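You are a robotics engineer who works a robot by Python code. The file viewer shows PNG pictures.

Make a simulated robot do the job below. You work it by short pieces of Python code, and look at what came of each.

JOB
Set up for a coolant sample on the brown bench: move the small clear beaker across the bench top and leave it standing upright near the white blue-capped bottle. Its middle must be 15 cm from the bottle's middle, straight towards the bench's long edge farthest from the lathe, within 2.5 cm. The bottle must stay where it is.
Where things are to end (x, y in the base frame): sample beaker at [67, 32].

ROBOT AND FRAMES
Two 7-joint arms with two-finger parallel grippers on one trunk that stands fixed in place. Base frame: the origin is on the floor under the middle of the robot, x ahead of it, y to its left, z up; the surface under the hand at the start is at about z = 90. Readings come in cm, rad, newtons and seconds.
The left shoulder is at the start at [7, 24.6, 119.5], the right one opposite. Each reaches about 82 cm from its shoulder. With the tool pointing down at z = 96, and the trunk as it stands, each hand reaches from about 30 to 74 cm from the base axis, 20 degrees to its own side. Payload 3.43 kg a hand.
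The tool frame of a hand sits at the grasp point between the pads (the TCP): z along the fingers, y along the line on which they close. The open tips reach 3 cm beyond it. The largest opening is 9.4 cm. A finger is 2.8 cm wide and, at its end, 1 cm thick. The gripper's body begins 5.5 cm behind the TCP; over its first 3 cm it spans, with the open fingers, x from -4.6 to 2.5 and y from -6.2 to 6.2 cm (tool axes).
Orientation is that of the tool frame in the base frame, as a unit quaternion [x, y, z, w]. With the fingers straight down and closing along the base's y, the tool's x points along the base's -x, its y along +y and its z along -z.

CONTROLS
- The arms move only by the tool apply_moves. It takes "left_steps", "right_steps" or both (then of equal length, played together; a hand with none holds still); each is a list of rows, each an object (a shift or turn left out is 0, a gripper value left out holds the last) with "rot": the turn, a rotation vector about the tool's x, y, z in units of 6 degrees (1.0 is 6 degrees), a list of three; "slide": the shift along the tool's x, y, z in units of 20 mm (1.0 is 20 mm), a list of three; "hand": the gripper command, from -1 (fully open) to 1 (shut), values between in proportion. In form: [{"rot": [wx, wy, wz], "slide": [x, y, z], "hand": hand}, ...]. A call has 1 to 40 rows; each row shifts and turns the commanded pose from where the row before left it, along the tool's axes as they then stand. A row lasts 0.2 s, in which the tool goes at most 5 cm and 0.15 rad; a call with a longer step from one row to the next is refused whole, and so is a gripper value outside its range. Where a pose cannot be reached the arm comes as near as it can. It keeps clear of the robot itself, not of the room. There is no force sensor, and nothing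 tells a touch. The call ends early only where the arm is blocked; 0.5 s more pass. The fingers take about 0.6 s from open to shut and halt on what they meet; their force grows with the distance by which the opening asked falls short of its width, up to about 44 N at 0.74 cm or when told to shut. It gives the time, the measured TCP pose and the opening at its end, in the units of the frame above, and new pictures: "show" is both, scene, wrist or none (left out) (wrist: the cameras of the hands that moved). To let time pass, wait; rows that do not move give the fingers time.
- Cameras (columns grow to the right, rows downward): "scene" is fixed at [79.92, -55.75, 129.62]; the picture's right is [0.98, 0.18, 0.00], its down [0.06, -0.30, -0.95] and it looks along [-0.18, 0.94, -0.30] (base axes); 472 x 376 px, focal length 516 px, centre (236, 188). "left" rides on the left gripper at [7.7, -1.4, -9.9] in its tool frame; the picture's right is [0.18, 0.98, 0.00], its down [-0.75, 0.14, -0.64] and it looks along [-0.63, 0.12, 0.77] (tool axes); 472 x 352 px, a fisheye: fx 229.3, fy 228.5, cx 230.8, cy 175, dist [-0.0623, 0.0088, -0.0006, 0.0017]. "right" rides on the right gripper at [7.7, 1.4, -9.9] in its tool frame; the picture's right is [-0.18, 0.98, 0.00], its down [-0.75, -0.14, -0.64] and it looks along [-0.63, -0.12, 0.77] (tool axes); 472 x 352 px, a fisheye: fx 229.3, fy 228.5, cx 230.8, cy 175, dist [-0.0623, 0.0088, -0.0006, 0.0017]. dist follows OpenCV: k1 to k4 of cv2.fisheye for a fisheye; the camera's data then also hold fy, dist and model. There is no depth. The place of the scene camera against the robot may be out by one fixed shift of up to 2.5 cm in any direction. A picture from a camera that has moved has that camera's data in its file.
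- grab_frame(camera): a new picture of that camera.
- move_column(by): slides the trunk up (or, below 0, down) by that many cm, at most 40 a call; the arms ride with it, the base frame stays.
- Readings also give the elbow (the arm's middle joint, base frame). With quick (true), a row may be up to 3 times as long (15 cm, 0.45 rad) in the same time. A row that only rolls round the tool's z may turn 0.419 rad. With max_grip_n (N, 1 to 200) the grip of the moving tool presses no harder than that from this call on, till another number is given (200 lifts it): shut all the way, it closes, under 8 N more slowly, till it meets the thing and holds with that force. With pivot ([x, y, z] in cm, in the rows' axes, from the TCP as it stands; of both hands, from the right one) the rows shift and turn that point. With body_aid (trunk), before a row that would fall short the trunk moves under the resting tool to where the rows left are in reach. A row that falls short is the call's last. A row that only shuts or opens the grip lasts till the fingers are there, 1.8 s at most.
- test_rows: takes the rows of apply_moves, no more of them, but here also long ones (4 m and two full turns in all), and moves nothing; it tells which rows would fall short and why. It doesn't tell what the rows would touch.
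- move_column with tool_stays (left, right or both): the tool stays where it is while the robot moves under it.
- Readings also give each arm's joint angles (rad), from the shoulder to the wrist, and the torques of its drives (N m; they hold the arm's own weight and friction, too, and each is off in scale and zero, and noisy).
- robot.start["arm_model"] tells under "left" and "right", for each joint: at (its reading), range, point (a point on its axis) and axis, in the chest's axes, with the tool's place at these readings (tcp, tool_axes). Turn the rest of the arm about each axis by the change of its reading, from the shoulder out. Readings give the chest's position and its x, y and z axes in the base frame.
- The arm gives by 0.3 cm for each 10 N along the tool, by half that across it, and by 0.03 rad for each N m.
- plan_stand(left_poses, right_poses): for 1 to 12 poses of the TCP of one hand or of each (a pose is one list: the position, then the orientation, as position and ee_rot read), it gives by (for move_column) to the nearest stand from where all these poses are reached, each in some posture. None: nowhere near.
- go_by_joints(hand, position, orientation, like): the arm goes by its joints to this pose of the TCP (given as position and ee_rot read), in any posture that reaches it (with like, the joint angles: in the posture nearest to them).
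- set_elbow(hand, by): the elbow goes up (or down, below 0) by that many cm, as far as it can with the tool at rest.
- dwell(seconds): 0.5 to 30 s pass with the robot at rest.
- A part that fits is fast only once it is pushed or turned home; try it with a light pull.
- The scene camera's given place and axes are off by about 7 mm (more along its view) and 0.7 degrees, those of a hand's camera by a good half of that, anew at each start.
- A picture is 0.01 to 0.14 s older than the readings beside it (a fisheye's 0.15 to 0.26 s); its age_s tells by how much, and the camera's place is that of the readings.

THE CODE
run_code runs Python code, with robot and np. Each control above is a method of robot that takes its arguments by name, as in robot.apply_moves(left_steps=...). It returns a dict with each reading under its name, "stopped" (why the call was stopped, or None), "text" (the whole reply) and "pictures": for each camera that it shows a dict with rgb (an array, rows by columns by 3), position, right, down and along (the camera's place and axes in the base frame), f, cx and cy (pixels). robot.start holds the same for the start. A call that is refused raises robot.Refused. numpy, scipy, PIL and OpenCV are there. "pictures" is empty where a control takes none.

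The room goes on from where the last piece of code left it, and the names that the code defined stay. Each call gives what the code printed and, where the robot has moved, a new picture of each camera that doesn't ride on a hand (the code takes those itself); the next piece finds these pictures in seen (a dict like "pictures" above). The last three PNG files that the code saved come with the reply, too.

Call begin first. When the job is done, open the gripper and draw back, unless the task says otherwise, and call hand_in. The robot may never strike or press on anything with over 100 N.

Request:
begin()

```text
The code runs in /workdir/runs/start0.
clock: 0.0
left_position: [47.8, 33.93, 120.68]
left_ee_rot: [0.0, 1.0, 0.001, 0.0]
left_gripper_width: 9.41
left_joint angles: [2.901, -0.052, -0.302, 1.667, 0.562, -1.499, 0.115]
left_joint torques: [10.52, -1.68, -1.21, -8.04, -0.02, -0.05, 0.01]
left_elbow: [16.59, 23.95, 147.25]
right_position: [58.35, -12.82, 112.83]
right_ee_rot: [0.0, 1.0, -0.001, 0.0]
right_gripper_width: 9.39
right_joint angles: [2.473, -0.072, 0.264, 1.253, 0.304, -1.454, 0.71]
right_joint torques: [12.51, 3.26, 1.19, -9.09, 0.02, 0.01, 0.08]
right_elbow: [27.04, -21.98, 140.45]
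trunk travel left (down, up): [-77.5, 6.5]
chest position: [-0.02, -0.09, 119.45]
chest axes: [[1.0, -0.0002, -0.0001], [0.0002, 1.0, -0.0001], [0.0001, 0.0001, 1.0]]
at 0 s; pictures: scene
```

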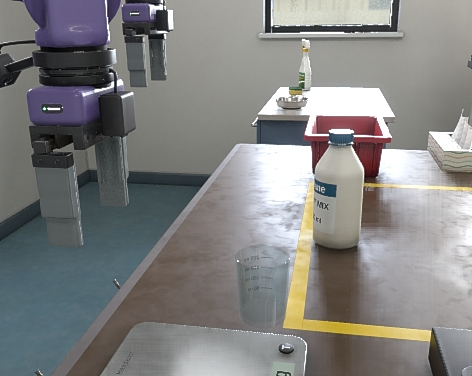

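```python
from PIL import Image
import cv2
print(robot.start.keys())
for k,v in robot.start.items():
    if k not in('pictures','text'): print(k,v)
P={}
for c in ['scene','left','right']:
    r=robot.grab_frame(camera=c)
    print(r.keys())
    p=r['pictures'][c]
    P[c]=p
    print({k:v for k,v in p.items() if k!='rgb'})
    Image.fromarray(p['rgb']).resize((p['rgb'].shape[1]*2,p['rgb'].shape[0]*2),Image.LANCZOS).save(f'{c}.png')
```

```text
dict_keys(['stopped', 'text', 'clock', 'left_position', 'left_ee_rot', 'left_gripper_width', 'left_joint angles', 'left_joint torques', 'left_elbow', 'right_position', 'right_ee_rot', 'right_gripper_width', 'right_joint angles', 'right_joint torques', 'right_elbow', 'trunk travel left (down, up)', 'chest position', 'chest axes', 'pictures', 'arm_model'])
stopped None
clock 0.0
left_position [47.8, 33.93, 120.68]
left_ee_rot [0.0, 1.0, 0.001, 0.0]
left_gripper_width 9.41
left_joint angles [2.901, -0.052, -0.302, 1.667, 0.562, -1.499, 0.115]
left_joint torques [10.52, -1.68, -1.21, -8.04, -0.02, -0.05, 0.01]
left_elbow [16.59, 23.95, 147.25]
right_position [58.35, -12.82, 112.83]
right_ee_rot [0.0, 1.0, -0.001, 0.0]
right_gripper_width 9.39
right_joint angles [2.473, -0.072, 0.264, 1.253, 0.304, -1.454, 0.71]
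right_joint torques [12.51, 3.26, 1.19, -9.09, 0.02, 0.01, 0.08]
right_elbow [27.04, -21.98, 140.45]
trunk travel left (down, up) [-77.5, 6.5]
chest position [-0.02, -0.09, 119.45]
chest axes [[1.0, -0.0002, -0.0001], [0.0002, 1.0, -0.0001], [0.0001, 0.0001, 1.0]]
arm_model {'left': {'at': [2.90161, -0.05236, -0.30142, 1.66609, 0.56112, -1.49959, 0.11519], 'range': [[-1.15192, 2.96706], [-0.40143, 2.56563], [-2.56563, 2.56563], [0.03491, 2.51327], [-2.86234, 2.86234], [-2.86234, 2.86234], [-3.00197, 3.00197]], 'point': [[6.98, 17.7, 0.01], [6.98, 24.62, 0.01], [9.04, 24.17, 8.44], [16.61, 23.98, 27.47], [27.26, 27.12, 27.03], [47.83, 33.95, 20.13], [47.83, 33.95, 14.63]], 'axis': [[0.0, -1.0, -0.0001], [-0.9714, 0.0, 0.2376], [-0.2373, 0.0523, -0.97], [-0.2764, 0.9536, 0.1191], [-0.9045, -0.3001, 0.3031], [-0.1, -0.8602, 0.5], [-0.0004, -0.0001, 1.0]], 'slides': [False, False, False, False, False, False, False], 'tcp': [47.84, 33.95, 1.13], 'tool_axes': [[-1.0, 0.0004, -0.0004], [0.0004, 1.0, 0.0001], [0.0004, 0.0001, -1.0]]}, 'right': {'at': [2.47296, -0.07208, 0.26407, 1.25245, 0.30439, -1.45403, 0.70948], 'range': [[-1.15192, 2.96706], [-0.40143, 2.56563], [-2.56563, 2.56563], [0.03491, 2.51327], [-2.86234, 2.86234], [-2.86234, 2.86234], [-3.00197, 3.00197]], 'point': [[6.98, -17.71, 0.01], [6.98, -24.64, 0.01], [12.35, -24.01, 6.81], [27.09, -21.78, 20.85], [37.79, -18.93, 20.02], [58.31, -12.79, 12.35], [58.31, -12.79, 6.85]], 'axis': [[0.0, -1.0, -0.0001], [0.7848, 0.0, -0.6197], [0.6181, 0.072, 0.7828], [-0.248, 0.9628, 0.1073], [0.9019, 0.2699, -0.3372], [0.5642, -0.657, -0.5], [0.0003, 0.0001, -1.0]], 'slides': [False, False, False, False, False, False, False], 'tcp': [58.31, -12.79, -6.65], 'tool_axes': [[-1.0, 0.0002, -0.0003], [0.0002, 1.0, 0.0001], [0.0003,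 0.0001, -1.0]]}}
dict_keys(['stopped', 'text', 'taken', 'pictures'])
{'position': array([ 79.92, -55.75, 129.62]), 'right': array([0.9827, 0.185 , 0.    ]), 'down': array([ 0.0559, -0.2972, -0.9532]), 'along': array([-0.1763,  0.9367, -0.3025]), 'f': 516.5, 'cx': 236.0, 'cy': 188.0, 'age_s': 0.098}
dict_keys(['stopped', 'text', 'taken', 'pictures'])
{'position': array([ 40.02,  32.5 , 130.52]), 'right': array([-1.839e-01,  9.829e-01, -7.000e-04]), 'down': array([0.7532, 0.1414, 0.6424]), 'along': array([ 0.6316,  0.1176, -0.7663]), 'f': 229.3, 'cx': 230.8, 'cy': 175.0, 'fy': 228.5, 'dist': array([-0.0623,  0.0088, -0.0006,  0.0017]), 'model': 'fisheye', 'age_s': 0.206}
dict_keys(['stopped', 'text', 'taken', 'pictures'])
{'position': array([ 50.64, -11.34, 122.8 ]), 'right': array([ 0.1851,  0.9827, -0.0012]), 'down': array([ 0.7537, -0.1412,  0.6418]), 'along': array([ 0.6306, -0.1197, -0.7669]), 'f': 229.3, 'cx': 230.8, 'cy': 175.0, 'fy': 228.5, 'dist': array([-0.0623,  0.0088, -0.0006,  0.0017]), 'model': 'fisheye', 'age_s': 0.182}
at 0 s; pictures: scene.png, left.png, right.png
```

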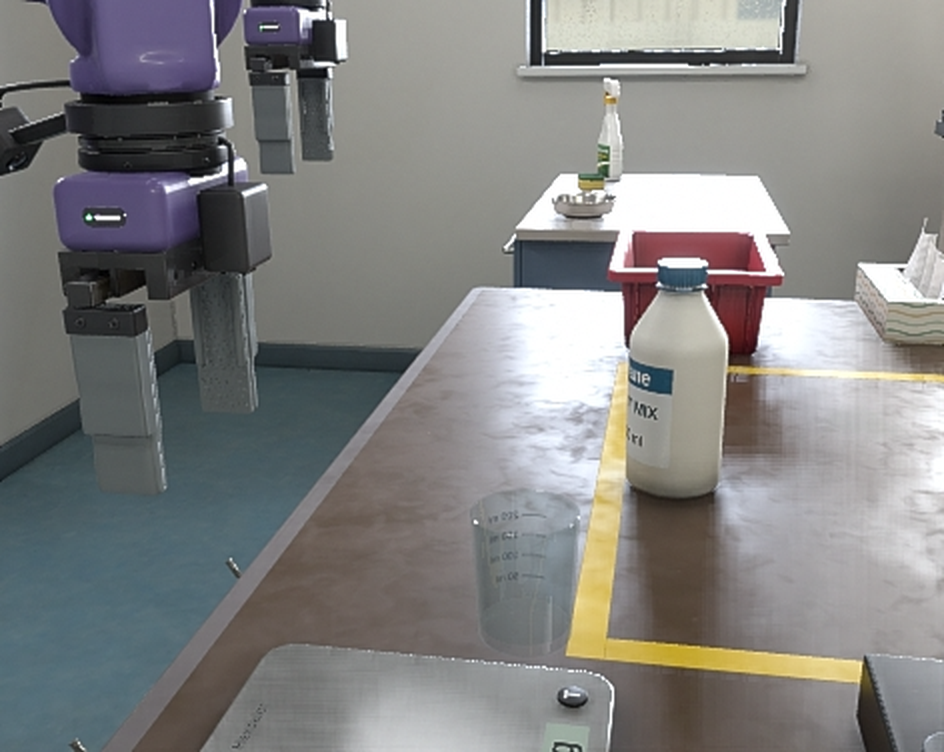

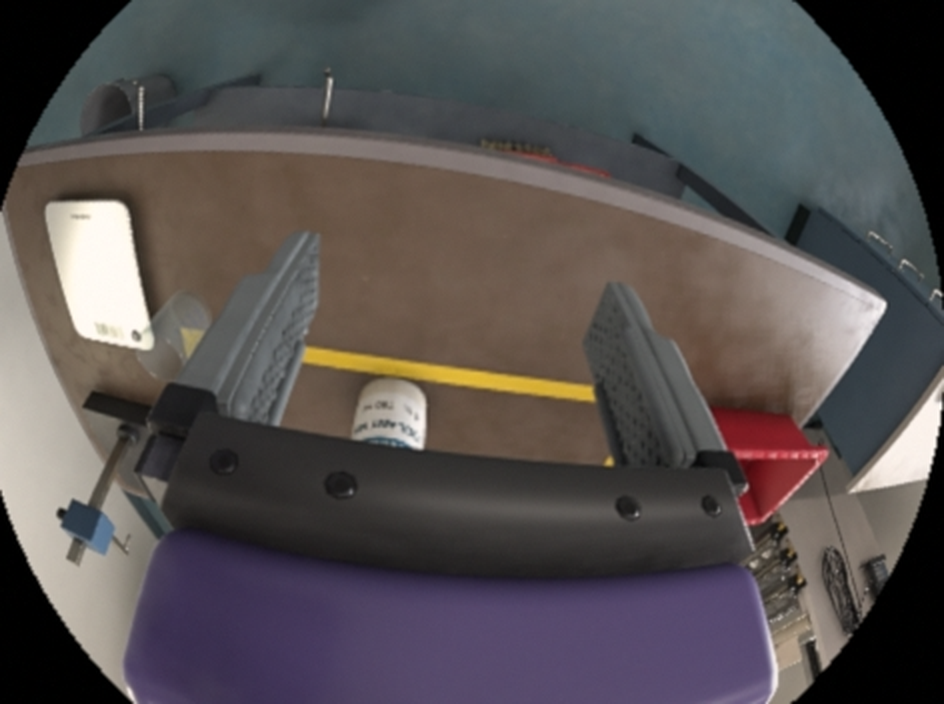

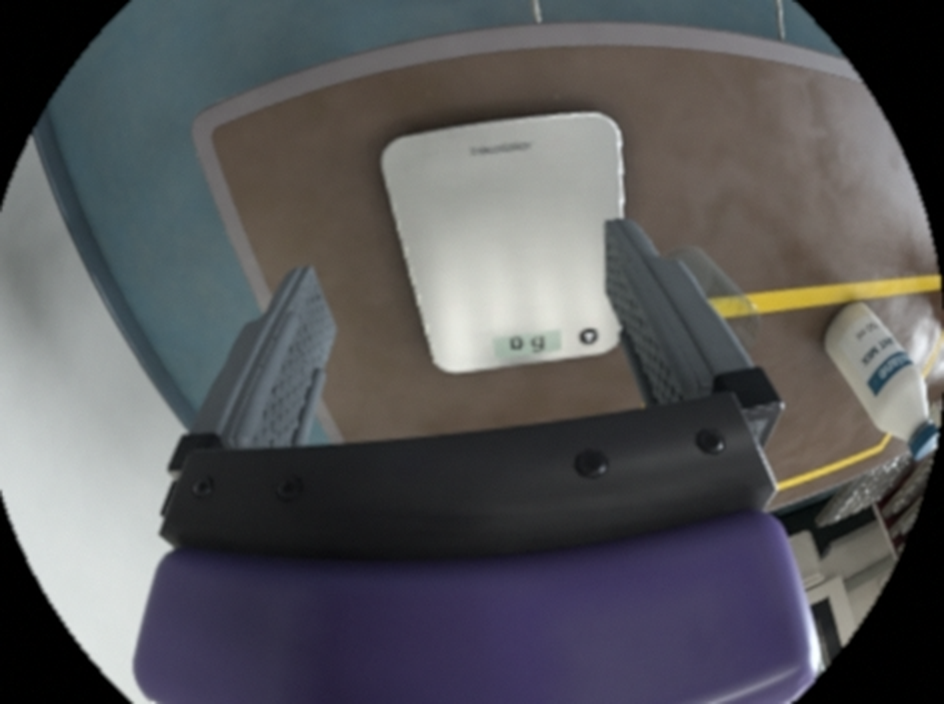

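```python
def ray(p,u,v):
    if p.get('model')=='fisheye':
        K=np.array([[p['f'],0,p['cx']],[0,p['fy'],p['cy']],[0,0,1.]])
        x,y=(u-p['cx'])/p['f'],(v-p['cy'])/p['fy']
        td=np.hypot(x,y); k=p['dist']; t=td
        for i in range(30):
            f=t*(1+k[0]*t**2+k[1]*t**4+k[2]*t**6+k[3]*t**8)-td
            df=1+3*k[0]*t**2+5*k[1]*t**4+7*k[2]*t**6+9*k[3]*t**8
            t-=f/df
        d=np.array([np.sin(t)*x/max(td,1e-9),np.sin(t)*y/max(td,1e-9),np.cos(t)])
    else:
        d=np.array([(u-p['cx'])/p['f'],(v-p['cy'])/p['f'],1])
    d=d[0]*p['right']+d[1]*p['down']+d[2]*p['along']
    return d/np.linalg.norm(d)
def bp(p,u,v,z=90):
    d=ray(p,u,v); return p['position']+d*(z-p['position'][2])/d[2]
def proj(p,X):
    X=np.atleast_2d(X)-p['position']
    c=np.stack([X@p['right'],X@p['down'],X@p['along']],1)
    if p.get('model')=='fisheye':
        r=np.hypot(c[:,0],c[:,1]); t=np.arctan2(r,c[:,2]); k=p['dist']
        td=t*(1+k[0]*t**2+k[1]*t**4+k[2]*t**6+k[3]*t**8)
        return np.stack([p['cx']+p['f']*td*c[:,0]/np.maximum(r,1e-9),p['cy']+p['fy']*td*c[:,1]/np.maximum(r,1e-9)],1)
    return np.stack([p['cx']+p['f']*c[:,0]/c[:,2],p['cy']+p['f']*c[:,1]/c[:,2]],1)
def tri(obs):
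    A=np.zeros((3,3));b=np.zeros(3)
    for p,u,v in obs:
        d=ray(p,u,v);M=np.eye(3)-np.outer(d,d);A+=M;b+=M@p['position']
    X=np.linalg.solve(A,b)
    return X,[np.linalg.norm(np.cross(X-p['position'],ray(p,u,v))) for p,u,v in obs]
def ortho(p,z=90,x0=35,x1=115,y0=-40,y1=80,s=8):
    # picture: up=+x, left=+y
    xs=np.arange(x1,x0,-1/s);ys=np.arange(y1,y0,-1/s)
    X,Y=np.meshgrid(xs,ys,indexing='ij')
    uv=proj(p,np.stack([X.ravel(),Y.ravel(),np.full(X.size,z)],1)).astype(np.float32)
    im=cv2.remap(p['rgb'],uv[:,0].reshape(X.shape),uv[:,1].reshape(X.shape),cv2.INTER_CUBIC)
    im=np.ascontiguousarray(im)
    for x in range(int(np.ceil(x0/10))*10,int(x1),10):
        r=int((x1-x)*s); cv2.line(im,(0,r),(12,r),(0,255,0),1);cv2.putText(im,str(x),(14,r+4),0,0.4,(0,255,0),1)
        for y in range(int(np.ceil(y0/10))*10,int(y1),10):
            cv2.circle(im,(int((y1-y)*s),r),1,(0,255,0),-1)
    for y in range(int(np.ceil(y0/10))*10,int(y1),10):
        c=int((y1-y)*s); cv2.putText(im,str(y),(c-8,12),0,0.4,(0,255,0),1)
    return im
for c in P: Image.fromarray(ortho(P[c])).save(f'o_{c}.png')
print(bp(P['scene'],262,312),bp(P['scene'],336,238))
print(tri([(P['scene'],286,348.5),(P['left'],68.5,168),(P['right'],294,168)]))
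```

```text
[71.46334946  9.46996551 90.        ] [81.86427303 38.96542078 90.        ]
(array([76.08934052, -4.31988616, 93.15515024]), [np.float64(0.6198539463741769), np.float64(0.5087038787656087), np.float64(0.9039628900170744)])
at 0 s; pictures: o_scene.png, o_left.png, o_right.png
```

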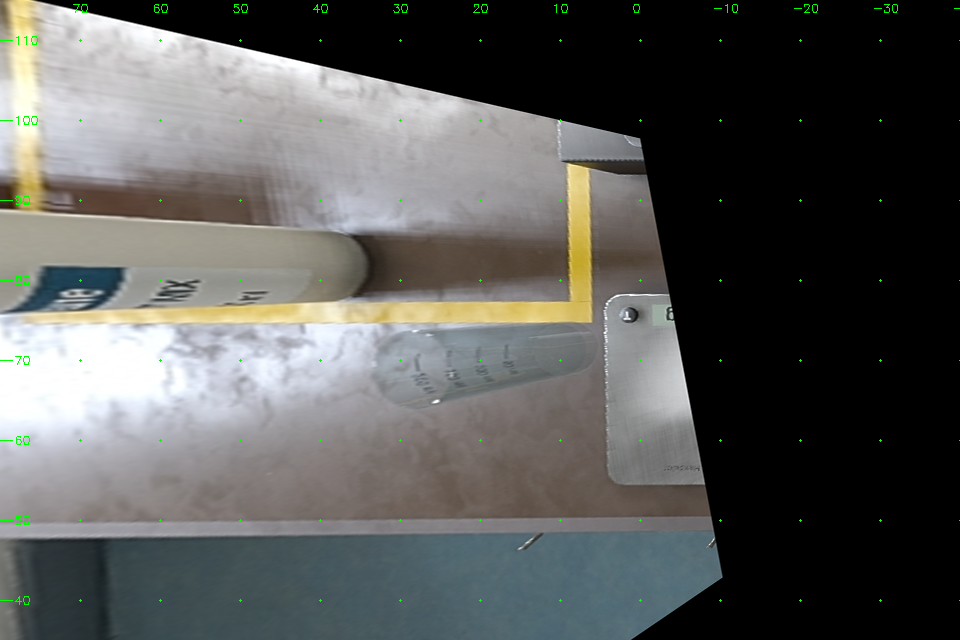

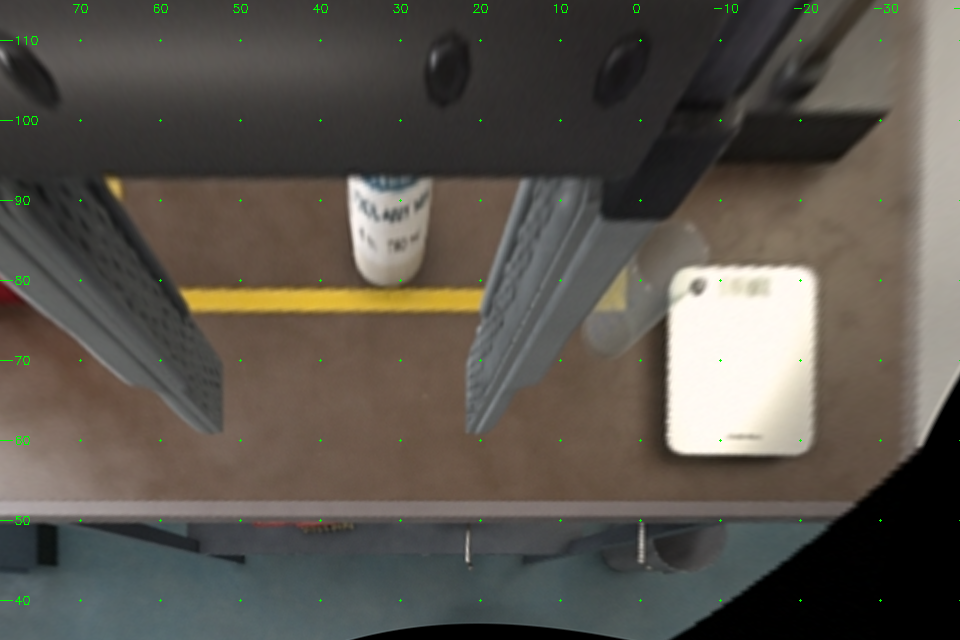

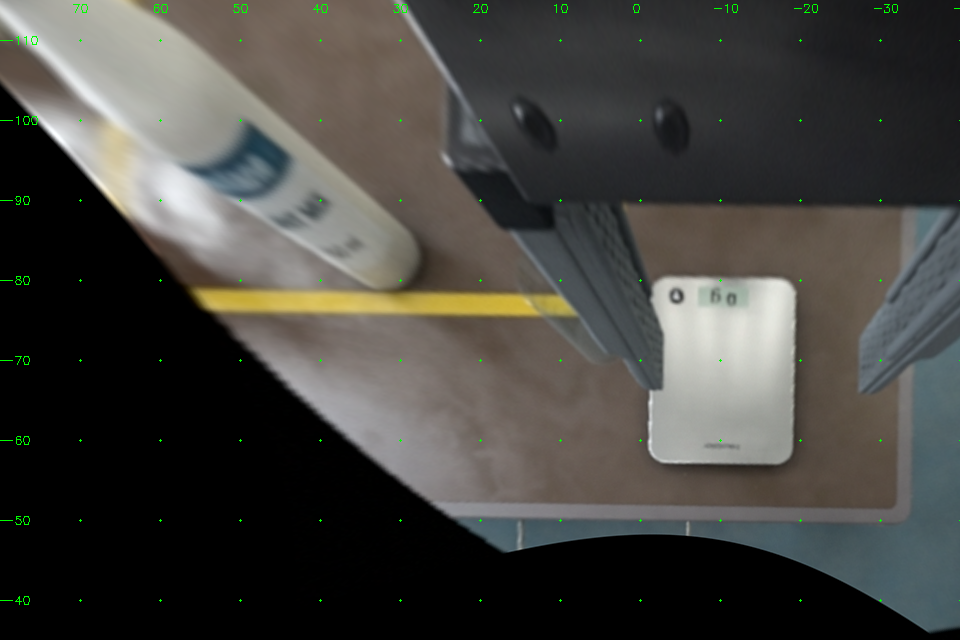

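```python
from scipy.spatial.transform import Rotation as Rot
S=dict(robot.start)
def upd(r):
    global S
    for k in r:
        if k not in('pictures',): S[k]=r[k]
    return r
def pose(h): return np.array(S[h+'_position'],float),Rot.from_quat(S[h+'_ee_rot'])
R0=Rot.from_quat([0,1,0,0])
def ori(tilt=0,yaw=0):
    return Rot.from_euler('z',yaw,degrees=True)*Rot.from_euler('y',-tilt,degrees=True)*R0
def rows(p0,r0,p1,r1,step=2.5,rstep=0.1,hand=None,ease=True):
    p0=np.array(p0,float);p1=np.array(p1,float)
    rv=(r0.inv()*r1).as_rotvec()
    n=int(max(1,np.ceil(np.linalg.norm(p1-p0)/step),np.ceil(np.linalg.norm(rv)/rstep)))
    if ease and n>=2:
        n=int(np.ceil(n*1.4)); t=np.linspace(0,1,n+1); s=0.2*t+0.8*(3*t**2-2*t**3)
    else: s=np.linspace(0,1,n+1)
    out=[]
    for i in range(n):
        r=r0*Rot.from_rotvec(rv*s[i]); ds=s[i+1]-s[i]
        d={'rot':list(map(float,np.degrees(rv*ds)/6)),'slide':list(map(float,r.inv().apply((p1-p0)*ds)/2))}
        if hand is not None: d['hand']=hand
        out.append(d)
    return out
def status(h):
    p,r=pose(h); print(h,p,'z',r.apply([0,0,1]).round(3),'y',r.apply([0,1,0]).round(3),'w',S[h+'_gripper_width'],'q',S[h+'_joint angles'],'elb',S[h+'_elbow'],'chest',S['chest position'],'stopped',S['stopped'])
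def move(h,p1,r1=None,test=False,kw={},**k):
    p0,r0=pose(h)
    if r1 is None:r1=r0
    rs=rows(p0,r0,p1,r1,**k)
    if test:
        print(robot.test_rows(**{h+'_steps':rs})['text']);return
    for i in range(0,len(rs),40):
        r=upd(robot.apply_moves(**{h+'_steps':rs[i:i+40]},**kw))
        if r['stopped']: print(r['text']);break
    status(h)
def snap(c,name=None,s=2):
    p=robot.grab_frame(camera=c)['pictures'][c]
    if name: Image.fromarray(p['rgb']).resize((p['rgb'].shape[1]*s,p['rgb'].shape[0]*s),Image.LANCZOS).save(name+'.png')
    return p
print(ori(30).apply([0,0,1]))
for t in (0,15,30,45):
    for yaw in (0,-15):
        q=list(ori(t,yaw).as_quat())
        print(t,yaw,robot.plan_stand(left_poses=[[73.5,3.5,96]+q,[73.5,3.5,106]+q,[67,32,96]+q])['text'])
move('right',[60,-1,113],ori(10),test=True)
```

```text
[ 0.5        0.        -0.8660254]
0 0 by: None
0 -15 by: None
15 0 by: None
15 -15 by: None
30 0 by: None
30 -15 by: None
45 0 by: 0.0
45 -15 by: 0.0
every row is in reach
at 0 s; pictures: scene
```

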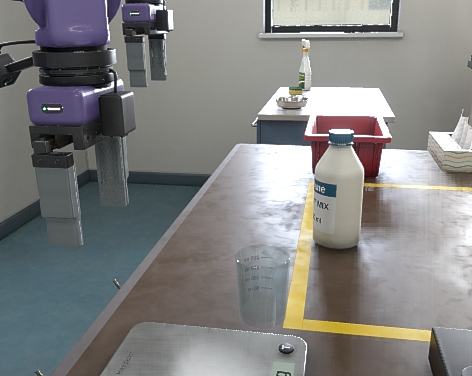

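```python
def ori2(t,yaw,flip=False):
    r=ori(t,yaw)
    return r*Rot.from_euler('z',180,degrees=True) if flip else r
for flip in (False,True):
  for t in (30,35,40,45,55,65,80):
    o=[]
    for yaw in (0,-18):
        q=list(ori2(t,yaw,flip).as_quat())
        o.append([robot.plan_stand(left_poses=[pp+q for pp in ps])['text'] for ps in ([[73.5,3.5,96]],[[73.5,3.5,96],[73.5,3.5,100],[67,32,96]])])
    print(flip,t,o)
move('right',[60,1,113],ori(10))
R1=snap('right','r1')
```

```text
False 30 [['by: None', 'by: None'], ['by: None', 'by: None']]
False 35 [['by: -10.0', 'by: None'], ['by: 0.0', 'by: 0.0']]
False 40 [['by: -10.0', 'by: 0.0'], ['by: -10.0', 'by: -10.0']]
False 45 [['by: -10.0', 'by: -10.0'], ['by: -10.0', 'by: -10.0']]
False 55 [['by: -10.0', 'by: -10.0'], ['by: -10.0', 'by: -10.0']]
False 65 [['by: -10.0', 'by: -10.0'], ['by: -10.0', 'by: -10.0']]
False 80 [['by: -20.0', 'by: -20.0'], ['by: -20.0', 'by: -20.0']]
True 30 [['by: None', 'by: None'], ['by: None', 'by: None']]
True 35 [['by: -10.0', 'by: None'], ['by: 0.0', 'by: 0.0']]
True 40 [['by: -10.0', 'by: 0.0'], ['by: -10.0', 'by: -10.0']]
True 45 [['by: -10.0', 'by: -10.0'], ['by: -10.0', 'by: -10.0']]
True 55 [['by: -10.0', 'by: -10.0'], ['by: -10.0', 'by: -10.0']]
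True 65 [['by: -10.0', 'by: -10.0'], ['by: -10.0', 'by: -10.0']]
True 80 [['by: -20.0', 'by: -20.0'], ['by: -20.0', 'by: -20.0']]
right [ 60.16   1.09 113.01] z [ 0.169  0.006 -0.986] y [0.003 1.    0.006] w 9.39 q [2.36, -0.262, 0.466, 1.021, 0.145, -1.388, 0.974] elb [28.07, -16.09, 137.14] chest [-0.0, -0.05, 119.46] stopped None
at 2 s; pictures: scene, r1.png
```

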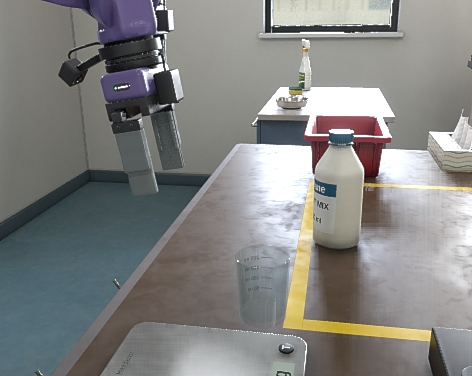

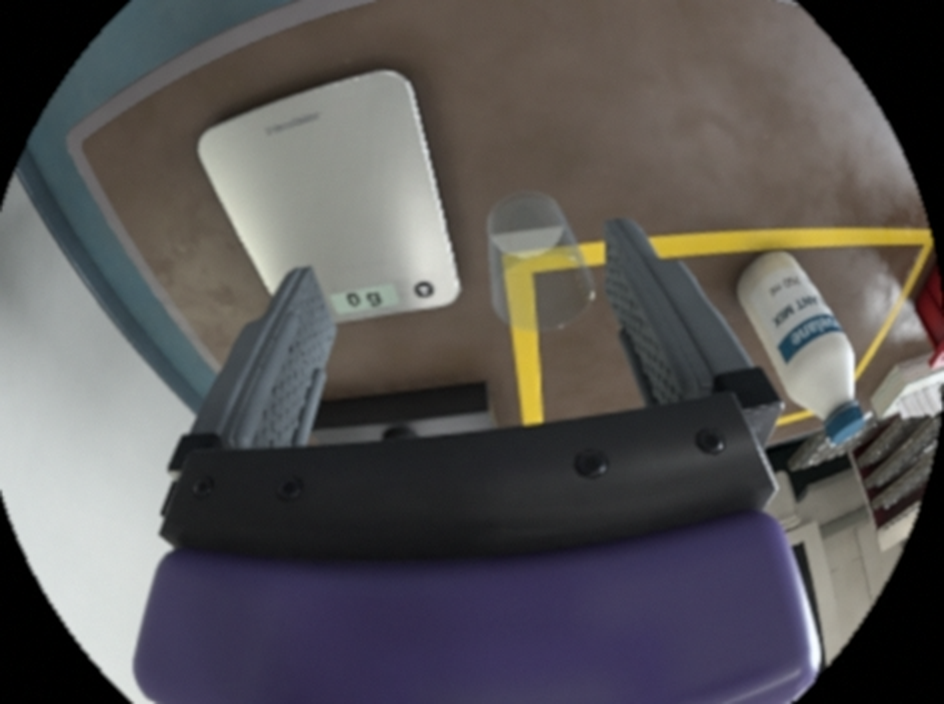

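```python
move('right',[48,-28,124],ori(0))
move('left',[58,32,116],ori(30,0),test=True)
move('left',[58,32,116],ori(30,0))
L1=snap('left','l1')
```

```text
right [ 47.84 -28.15 124.04] z [ 0.008 -0.002 -1.   ] y [-0.004  1.    -0.002] w 9.39 q [2.953, 0.384, 0.234, 1.632, 0.093, -1.689, 0.752] elb [14.87, -35.01, 145.33] chest [-0.02, -0.09, 119.5] stopped None
every row is in reach
left [ 57.98  32.03 115.92] z [ 0.496 -0.002 -0.868] y [ 0.002  1.    -0.001] w 9.41 q [2.826, -0.007, -0.211, 1.773, 0.476, -0.66, -0.229] elb [18.65, 24.95, 146.39] chest [-0.0, -0.08, 119.5] stopped None
at 9 s; pictures: scene, l1.png
```

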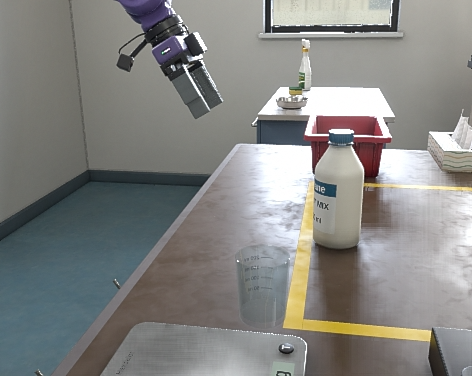

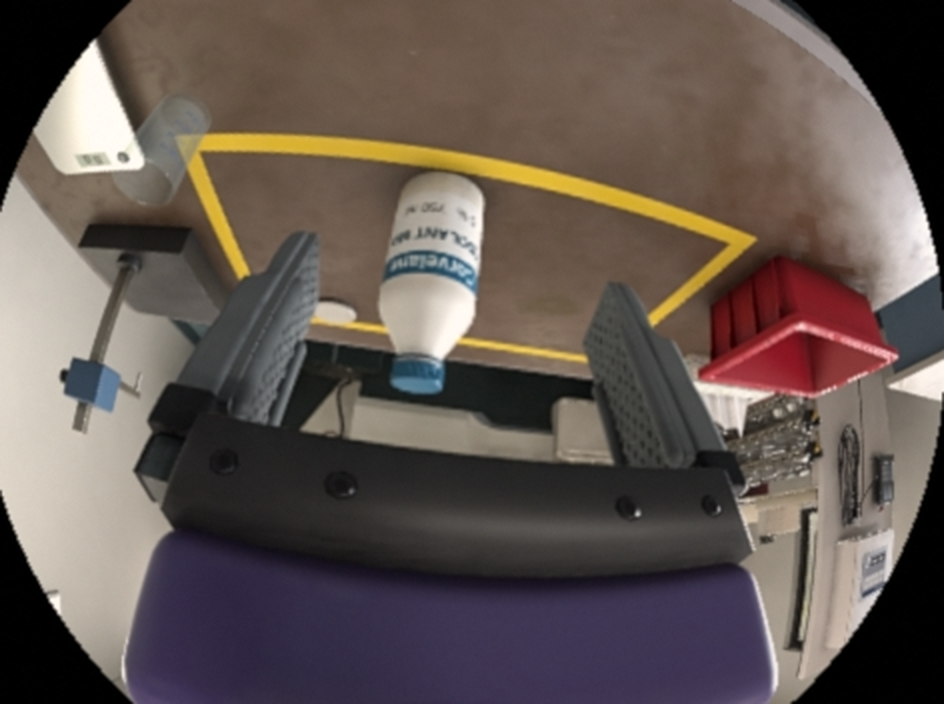

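```python
r=upd(robot.move_column(by=-8));status('left');status('right')
move('left',[60,9,109],ori(42,-15),test=True)
move('left',[60,9,109],ori(42,-15))
L2=snap('left','l2')
```

```text
left [ 58.13  31.9  107.89] z [ 0.497 -0.002 -0.868] y [ 0.002  1.    -0.001] w 9.41 q [2.826, -0.016, -0.216, 1.773, 0.496, -0.66, -0.241] elb [19.04, 24.79, 138.09] chest [0.04, -0.05, 111.51] stopped None
right [ 47.95 -27.95 116.11] z [ 0.008 -0.004 -1.   ] y [-0.004  1.    -0.004] w 9.39 q [2.951, 0.382, 0.234, 1.63, 0.091, -1.691, 0.754] elb [15.0, -34.69, 137.66] chest [0.04, -0.05, 111.51] stopped None
every row is in reach
left [ 59.76   9.   109.02] z [ 0.649 -0.17  -0.741] y [0.258 0.966 0.004] w 9.41 q [2.857, -0.229, 0.19, 1.784, 0.513, -0.363, -0.215] elb [17.85, 17.56, 137.88] chest [0.08, -0.05, 111.51] stopped None
at 14 s; pictures: scene, l2.png
```

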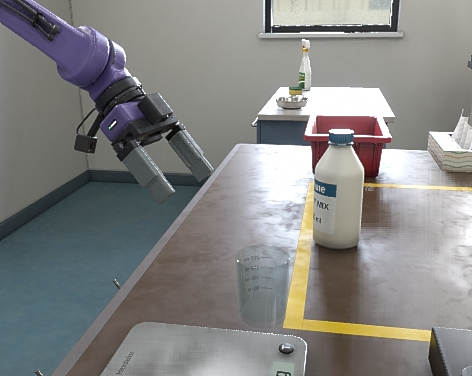

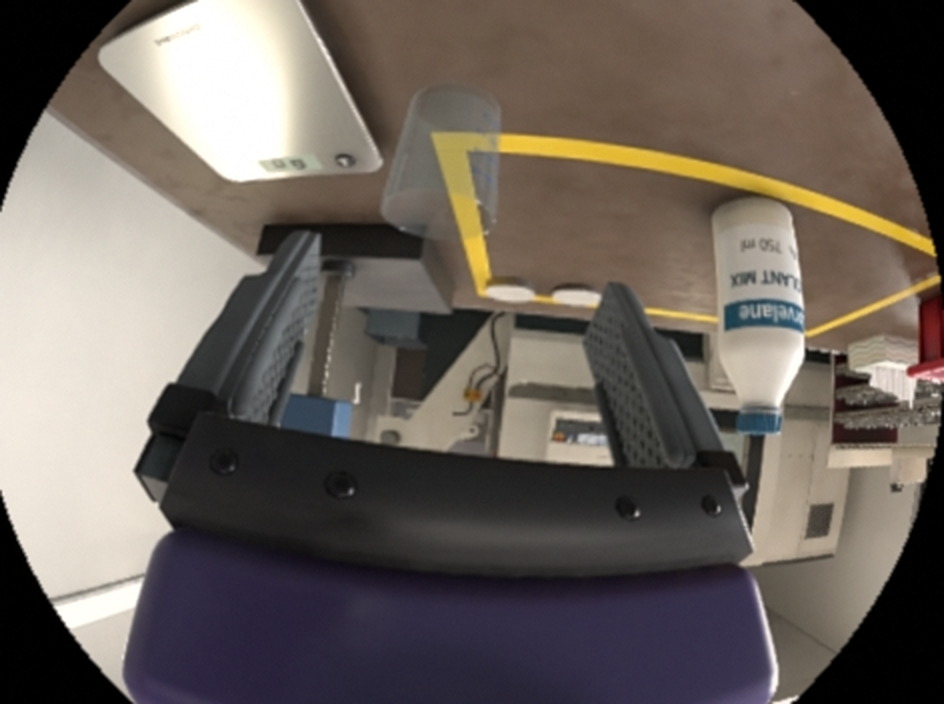

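```python
print('tape outer',tri([(L1,88,68),(L2,215.5,66.5),(R1,251,128)]))
print('tape outer L only',tri([(L1,88,68),(L2,215.5,66.5)]))
print('tape outer far',tri([(L1,378.5,119.5),(R1,467,114.5)]))
print('button',tri([(L1,61.5,78.5),(L2,172.5,80),(R1,212,144.5),(P['right'],294,168),(P['left'],68.5,168)]))
print('button L',tri([(L1,61.5,78.5),(L2,172.5,80),(P['left'],68.5,168)]))
print('cap',tri([(L1,209,187),(L2,380,211),(R1,422,212)]))
for n,p,u,v in (('L1',L1,88,68),('L2',L2,215.5,66.5),('R1',R1,251,128),('sc',P['scene'],283.5,327.5)): print(n,bp(p,u,v))
def circ(c,r,z,n=60):
    t=np.linspace(0,2*np.pi,n);return np.stack([c[0]+r*np.cos(t),c[1]+r*np.sin(t),np.full(n,z)],1)
def crop(p,X,half=50,s=6,curves=(),boost=1.6):
    c=proj(p,np.array(X,float))[0];u0,v0=int(c[0]-half),int(c[1]-half)
    im=Image.fromarray(p['rgb']).crop((u0,v0,u0+2*half,v0+2*half)).resize((2*half*s,2*half*s),Image.BICUBIC)
    a=np.array(im).astype(float);m=a.mean();a=np.clip((a-m)*boost+120,0,255).astype(np.uint8)
    for C in curves:
        for q in proj(p,C): cv2.circle(a,(int((q[0]-u0+.5)*s),int((q[1]-v0+.5)*s)),1,(255,0,0),-1)
    return a,(u0,v0)
ims=[]
for p in (L2,R1,L1):
    a,o=crop(p,[73.5,4,94]);print(o);ims.append(a)
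Image.fromarray(np.hstack(ims)).save('c.png')
```

```text
tape outer (array([75.67834114,  2.49623052, 90.49480256]), [np.float64(0.28464279995187625), np.float64(0.21446594823641604), np.float64(0.30182027551565943)])
tape outer L only (array([76.53671322,  2.04210712, 89.95287627]), [np.float64(0.0005259418760484038), np.float64(0.0005259418760345535)])
tape outer far (array([77.29156502, 68.84305295, 88.969329  ]), [np.float64(0.0763230220814977), np.float64(0.07632302208151169)])
button (array([76.73498333, -4.71260198, 92.17463302]), [np.float64(0.28826455563935943), np.float64(0.21457848992812664), np.float64(0.47744317996433494), np.float64(0.3967648836569185), np.float64(0.3854491746129656)])
button L (array([77.44303065, -5.15331153, 91.92214806]), [np.float64(0.09618378753262935), np.float64(0.03636131608769068), np.float64(0.1305198416775112)])
cap (array([ 82.42667893,  31.64162892, 109.50642551]), [np.float64(0.03926640337912791), np.float64(0.08094618181559711), np.float64(0.11081032310981616)])
L1 [76.49094896  2.08522322 90.        ]
L2 [76.47177065  2.06177568 90.        ]
R1 [75.69111994  2.55530642 90.        ]
sc [74.90844676  6.05198277 90.        ]
(170, 26)
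(211, 81)
(32, 21)
at 14 s; pictures: c.png
```

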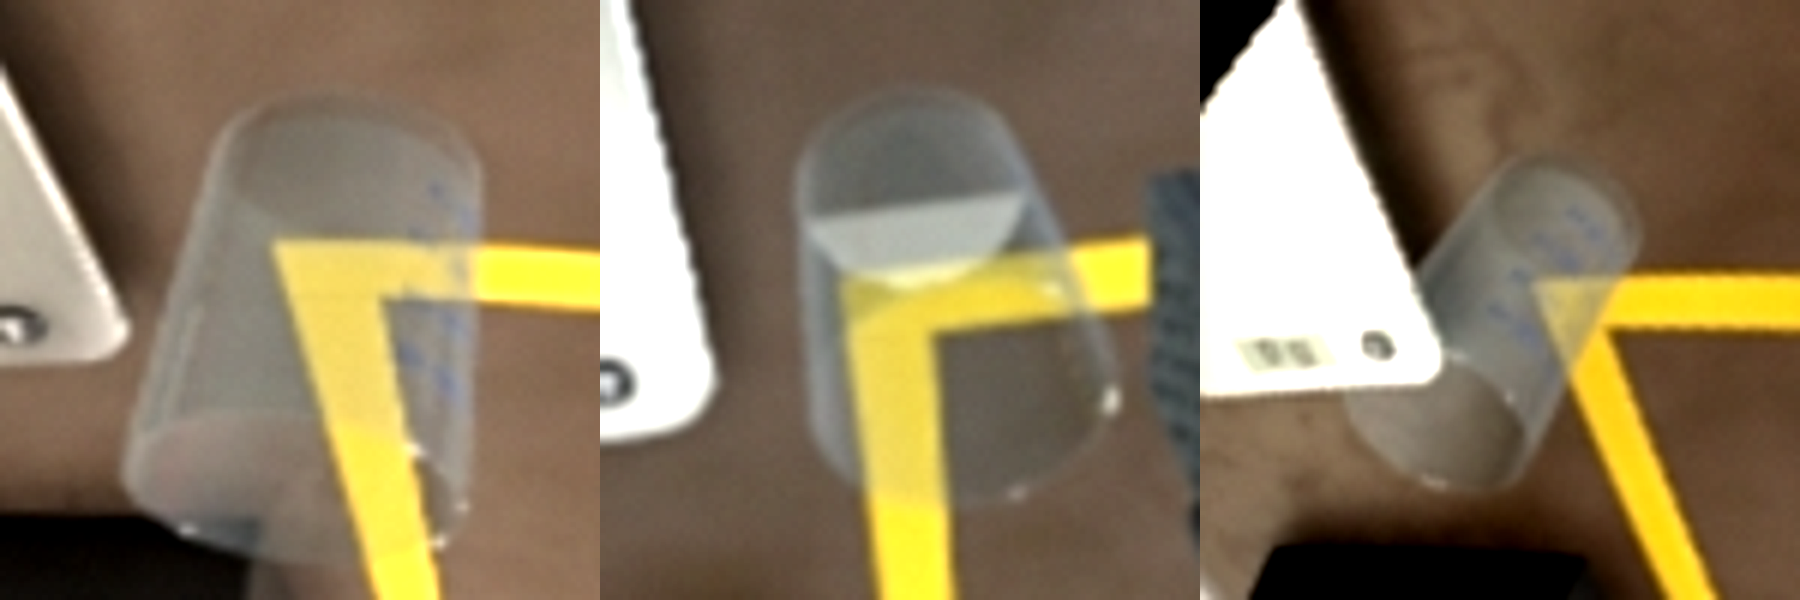

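```python
from scipy.optimize import least_squares
def px(o,l,dx=0,s=6): return np.array([[o[0]+(a-dx)/s-.5,o[1]+b/s-.5] for a,b in l])
base=[(L2,px((170,26),[(335,90),(240,118),(460,128),(400,96),(280,98)])),(L1,px((32,21),[(1570,153),(1620,180),(1638,225),(1520,165)],1200))]
rim=[(L2,px((170,26),[(122,475),(260,408),(470,505),(340,562),(187,530),(437,543),(410,447)])),(L1,px((32,21),[(1345,400),(1455,355),(1520,470),(1460,492),(1410,482),(1510,397)],1200))]
def res(x):
    out=[]
    for obs,r,z in ((base,x[2],90),(rim,x[3],90+x[4])):
        for p,uv in obs:
            C=proj(p,circ(x[:2],r,z,720))
            out+=list(np.min(np.linalg.norm(C[None]-uv[:,None],axis=2),1))
    return out
f=least_squares(res,[73,4,2.8,3.5,9],diff_step=1e-3);print(f.x,np.round(f.fun,1))
B=f.x
ims=[crop(p,[73.5,4,94],curves=[circ(B,B[2],90),circ(B,B[3],90+B[4])])[0] for p in (L2,R1,L1)]
Image.fromarray(np.hstack(ims)).save('c.png')
```

```text
[72.84597643  4.5395132   2.86986278  3.61742248  9.2596747 ] [0.5 0.5 1.2 0.4 0.3 0.6 0.2 0.1 1.2 0.1 0.6 0.4 0.1 0.3 0.5 0.1 0.1 0.1
 1.  0.5 1.5 0.3]
at 14 s; pictures: c.png
```

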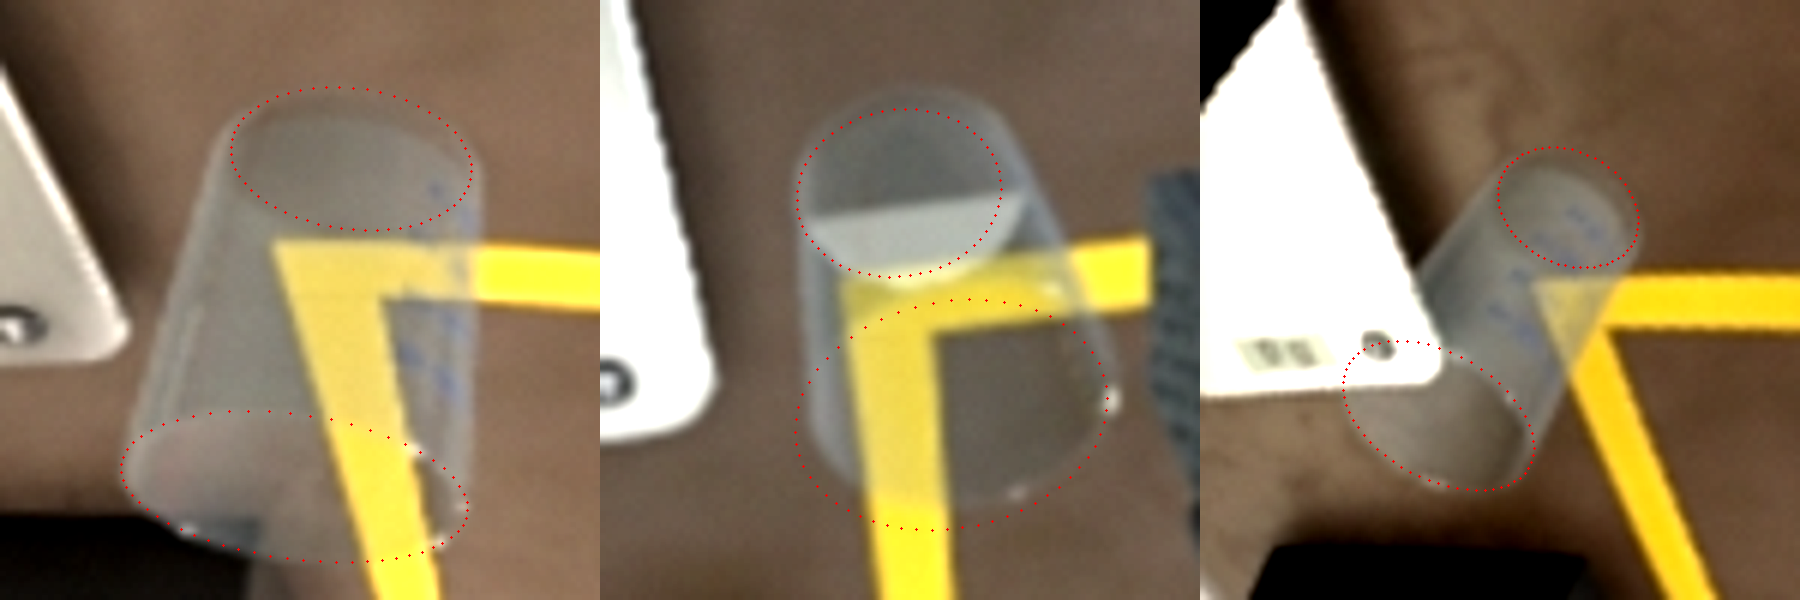

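```python
Rg=ori(42,-15);zg=Rg.apply([0,0,1])
G=np.array([72.6,4.65,96.6]);pre=G-9*zg
p0,r0=pose('left')
T=np.array([67.2,31.8,96.6])
path=[(p0,r0),(pre,Rg),(G,Rg),(G+[0,0,3],Rg),(T+[0,0,3],Rg),(T,Rg),(T-10*zg,Rg)]
rs=[]
for a,b in zip(path[:-1],path[1:]): rs+=rows(*a,*b,step=4,ease=False)
print(len(rs),robot.test_rows(left_steps=rs)['text'])
move('left',pre,Rg,step=2)
L3=snap('left')
p,r=pose('left')
tips=[p+r.apply([[x,y,3] for x in np.linspace(-1.4,1.4,8)]) for y in (-4.7,4.7)]
a,o=crop(L3,p+r.apply([0,0,3]),half=130,s=4,curves=[circ(B,B[2],90),circ(B,B[3],90+B[4])]+tips,boost=1.3)
print(o);Image.fromarray(a).save('c.png')
```

```text
18 every row is in reach
left [ 66.77   6.36 103.34] z [ 0.649 -0.17  -0.741] y [0.258 0.966 0.004] w 9.41 q [2.527, -0.274, 0.161, 1.473, 0.346, -0.332, -0.065] elb [25.51, 16.19, 132.7] chest [0.09, -0.06, 111.47] stopped None
(99, 9)
at 16 s; pictures: scene, c.png
```

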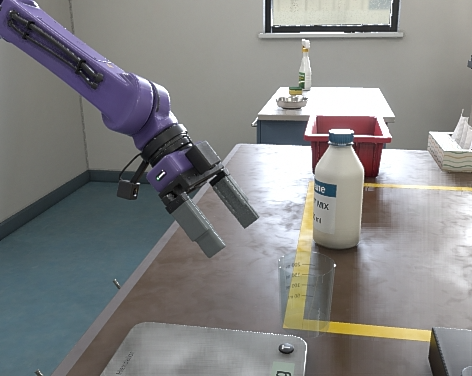

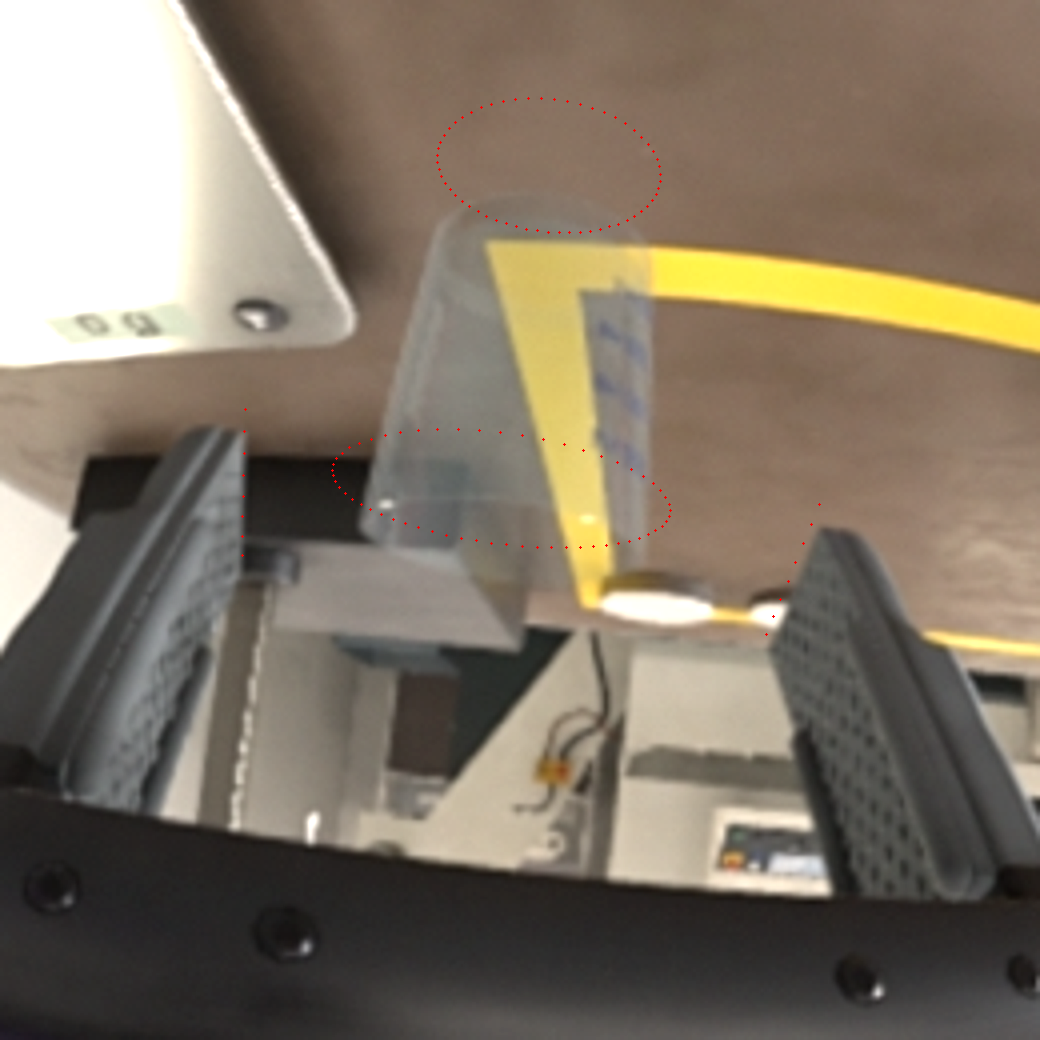

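```python
upd(robot.dwell(seconds=2))
L4=snap('left');S4=snap('scene')
a,o=crop(L4,[77.5,3.5,94],half=60,s=7,boost=1.8);print(o)
b,o2=crop(S4,[76,7,94],half=60,s=7,boost=1.8);print(o2)
Image.fromarray(np.hstack([a,b])).save('c.png')
print(np.abs(L4['rgb'].astype(float)-L3['rgb']).mean())
```

```text
(166, 42)
(233, 238)
6.041447980868002
at 18 s; pictures: scene, c.png
```

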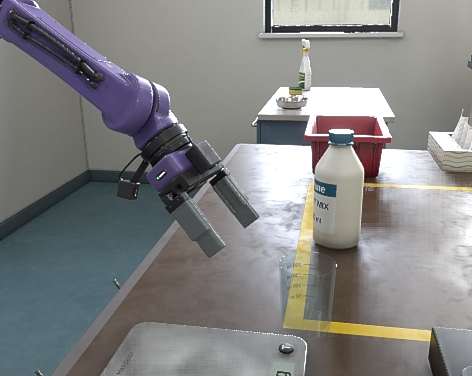

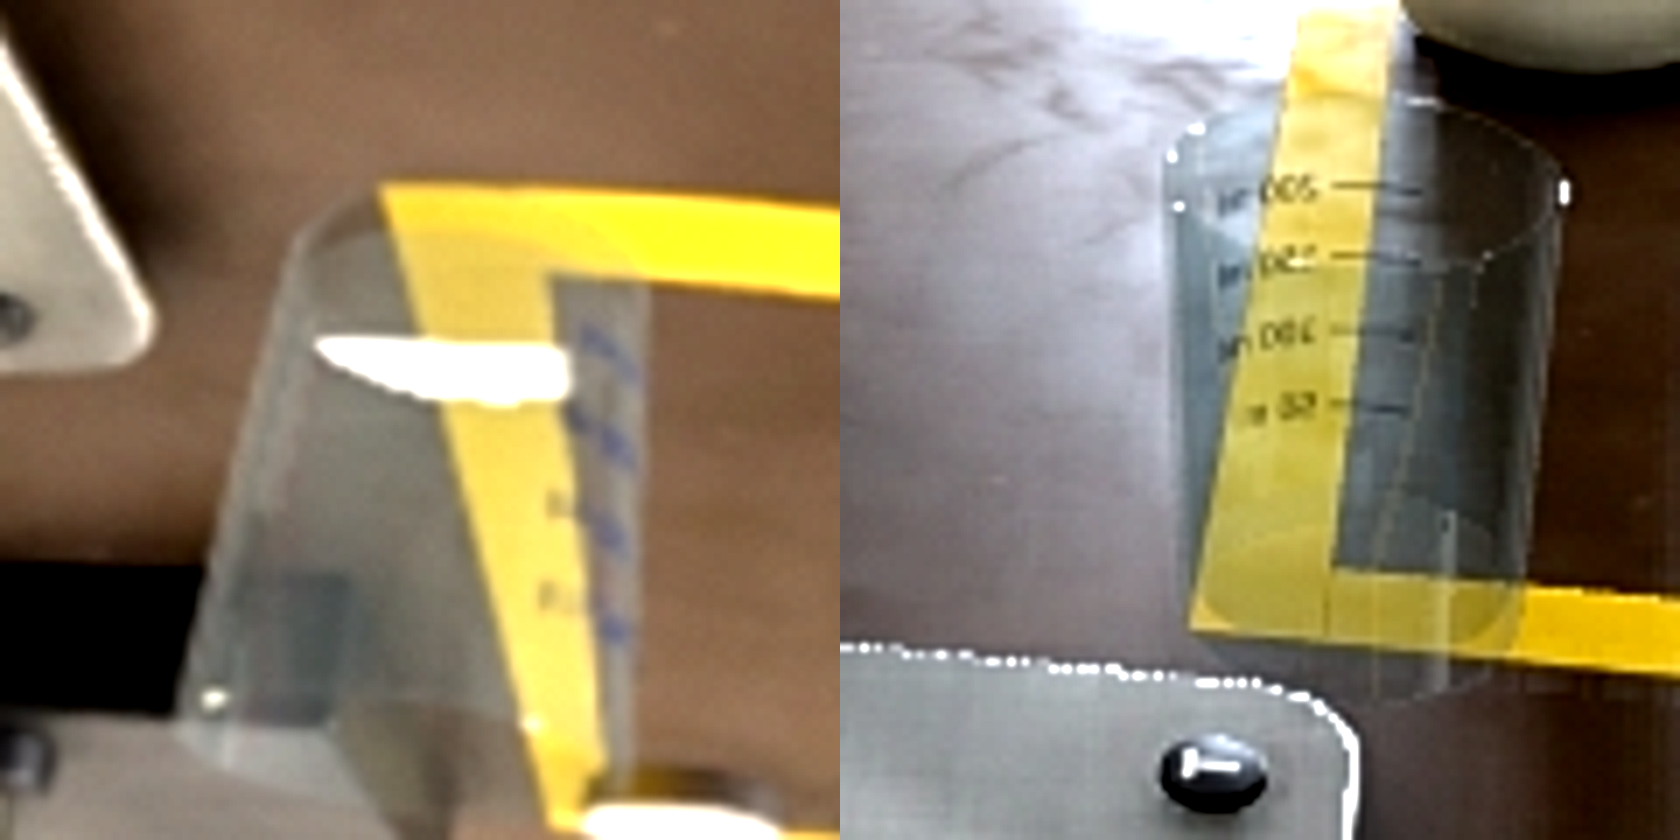

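```python
upd(robot.dwell(seconds=3))
L5=snap('left');S5=snap('scene')
print('diff',np.abs(L4['rgb'].astype(float)-L5['rgb'])[50:160,180:280].mean(),np.abs(L4['rgb'].astype(float)-L3['rgb'])[50:160,180:280].mean())
base=[(L4,px((166,42),[(300,232),(340,203),(450,180),(560,200),(630,255)]))]
rim=[(L4,px((166,42),[(172,735),(213,698),(400,695),(530,722),(630,790)]))]
f=least_squares(lambda x:res([x[0],x[1],3.0,B[3],B[4]]),[79,3],diff_step=1e-3);print(f.x,np.round(f.fun,1))
B2=np.array([*f.x,3.0,B[3],B[4]])
a,o=crop(L5,[77.5,3.5,94],half=70,s=6,boost=1.8,curves=[circ(B2,B2[2],90),circ(B2,B2[3],90+B2[4])])
b,o2=crop(S5,[76,7,94],half=70,s=6,boost=1.8)
Image.fromarray(np.hstack([a,b])).save('c.png')
print('scene shift',bp(S5,233+(1365-840)/7,238+185/7,99.2+1.5)-bp(P['scene'],262.5,256,99.2+1.5))
for t in (42,48,55,60):
    for yaw in (-15,-20):
        q=list(ori(t,yaw).as_quat())
        print(t,yaw,robot.plan_stand(left_poses=[[B2[0],B2[1],96.6]+q,[B2[0],B2[1],100]+q,[67,32,96.6]+q])['text'])
```

```text
diff 1.8764242424242423 11.072757575757576
[79.97904177  4.58867031] [ 3.6  1.2  1.1  2.8  5.6 15.6  6.6  2.7  1.  16.2]
scene shift [ 5.98474737 -1.40305772  0.        ]
42 -15 by: None
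42 -20 by: None
48 -15 by: None
48 -20 by: None
55 -15 by: None
55 -20 by: None
60 -15 by: 0.0
60 -20 by: 0.0
at 21 s; pictures: scene, c.png
```

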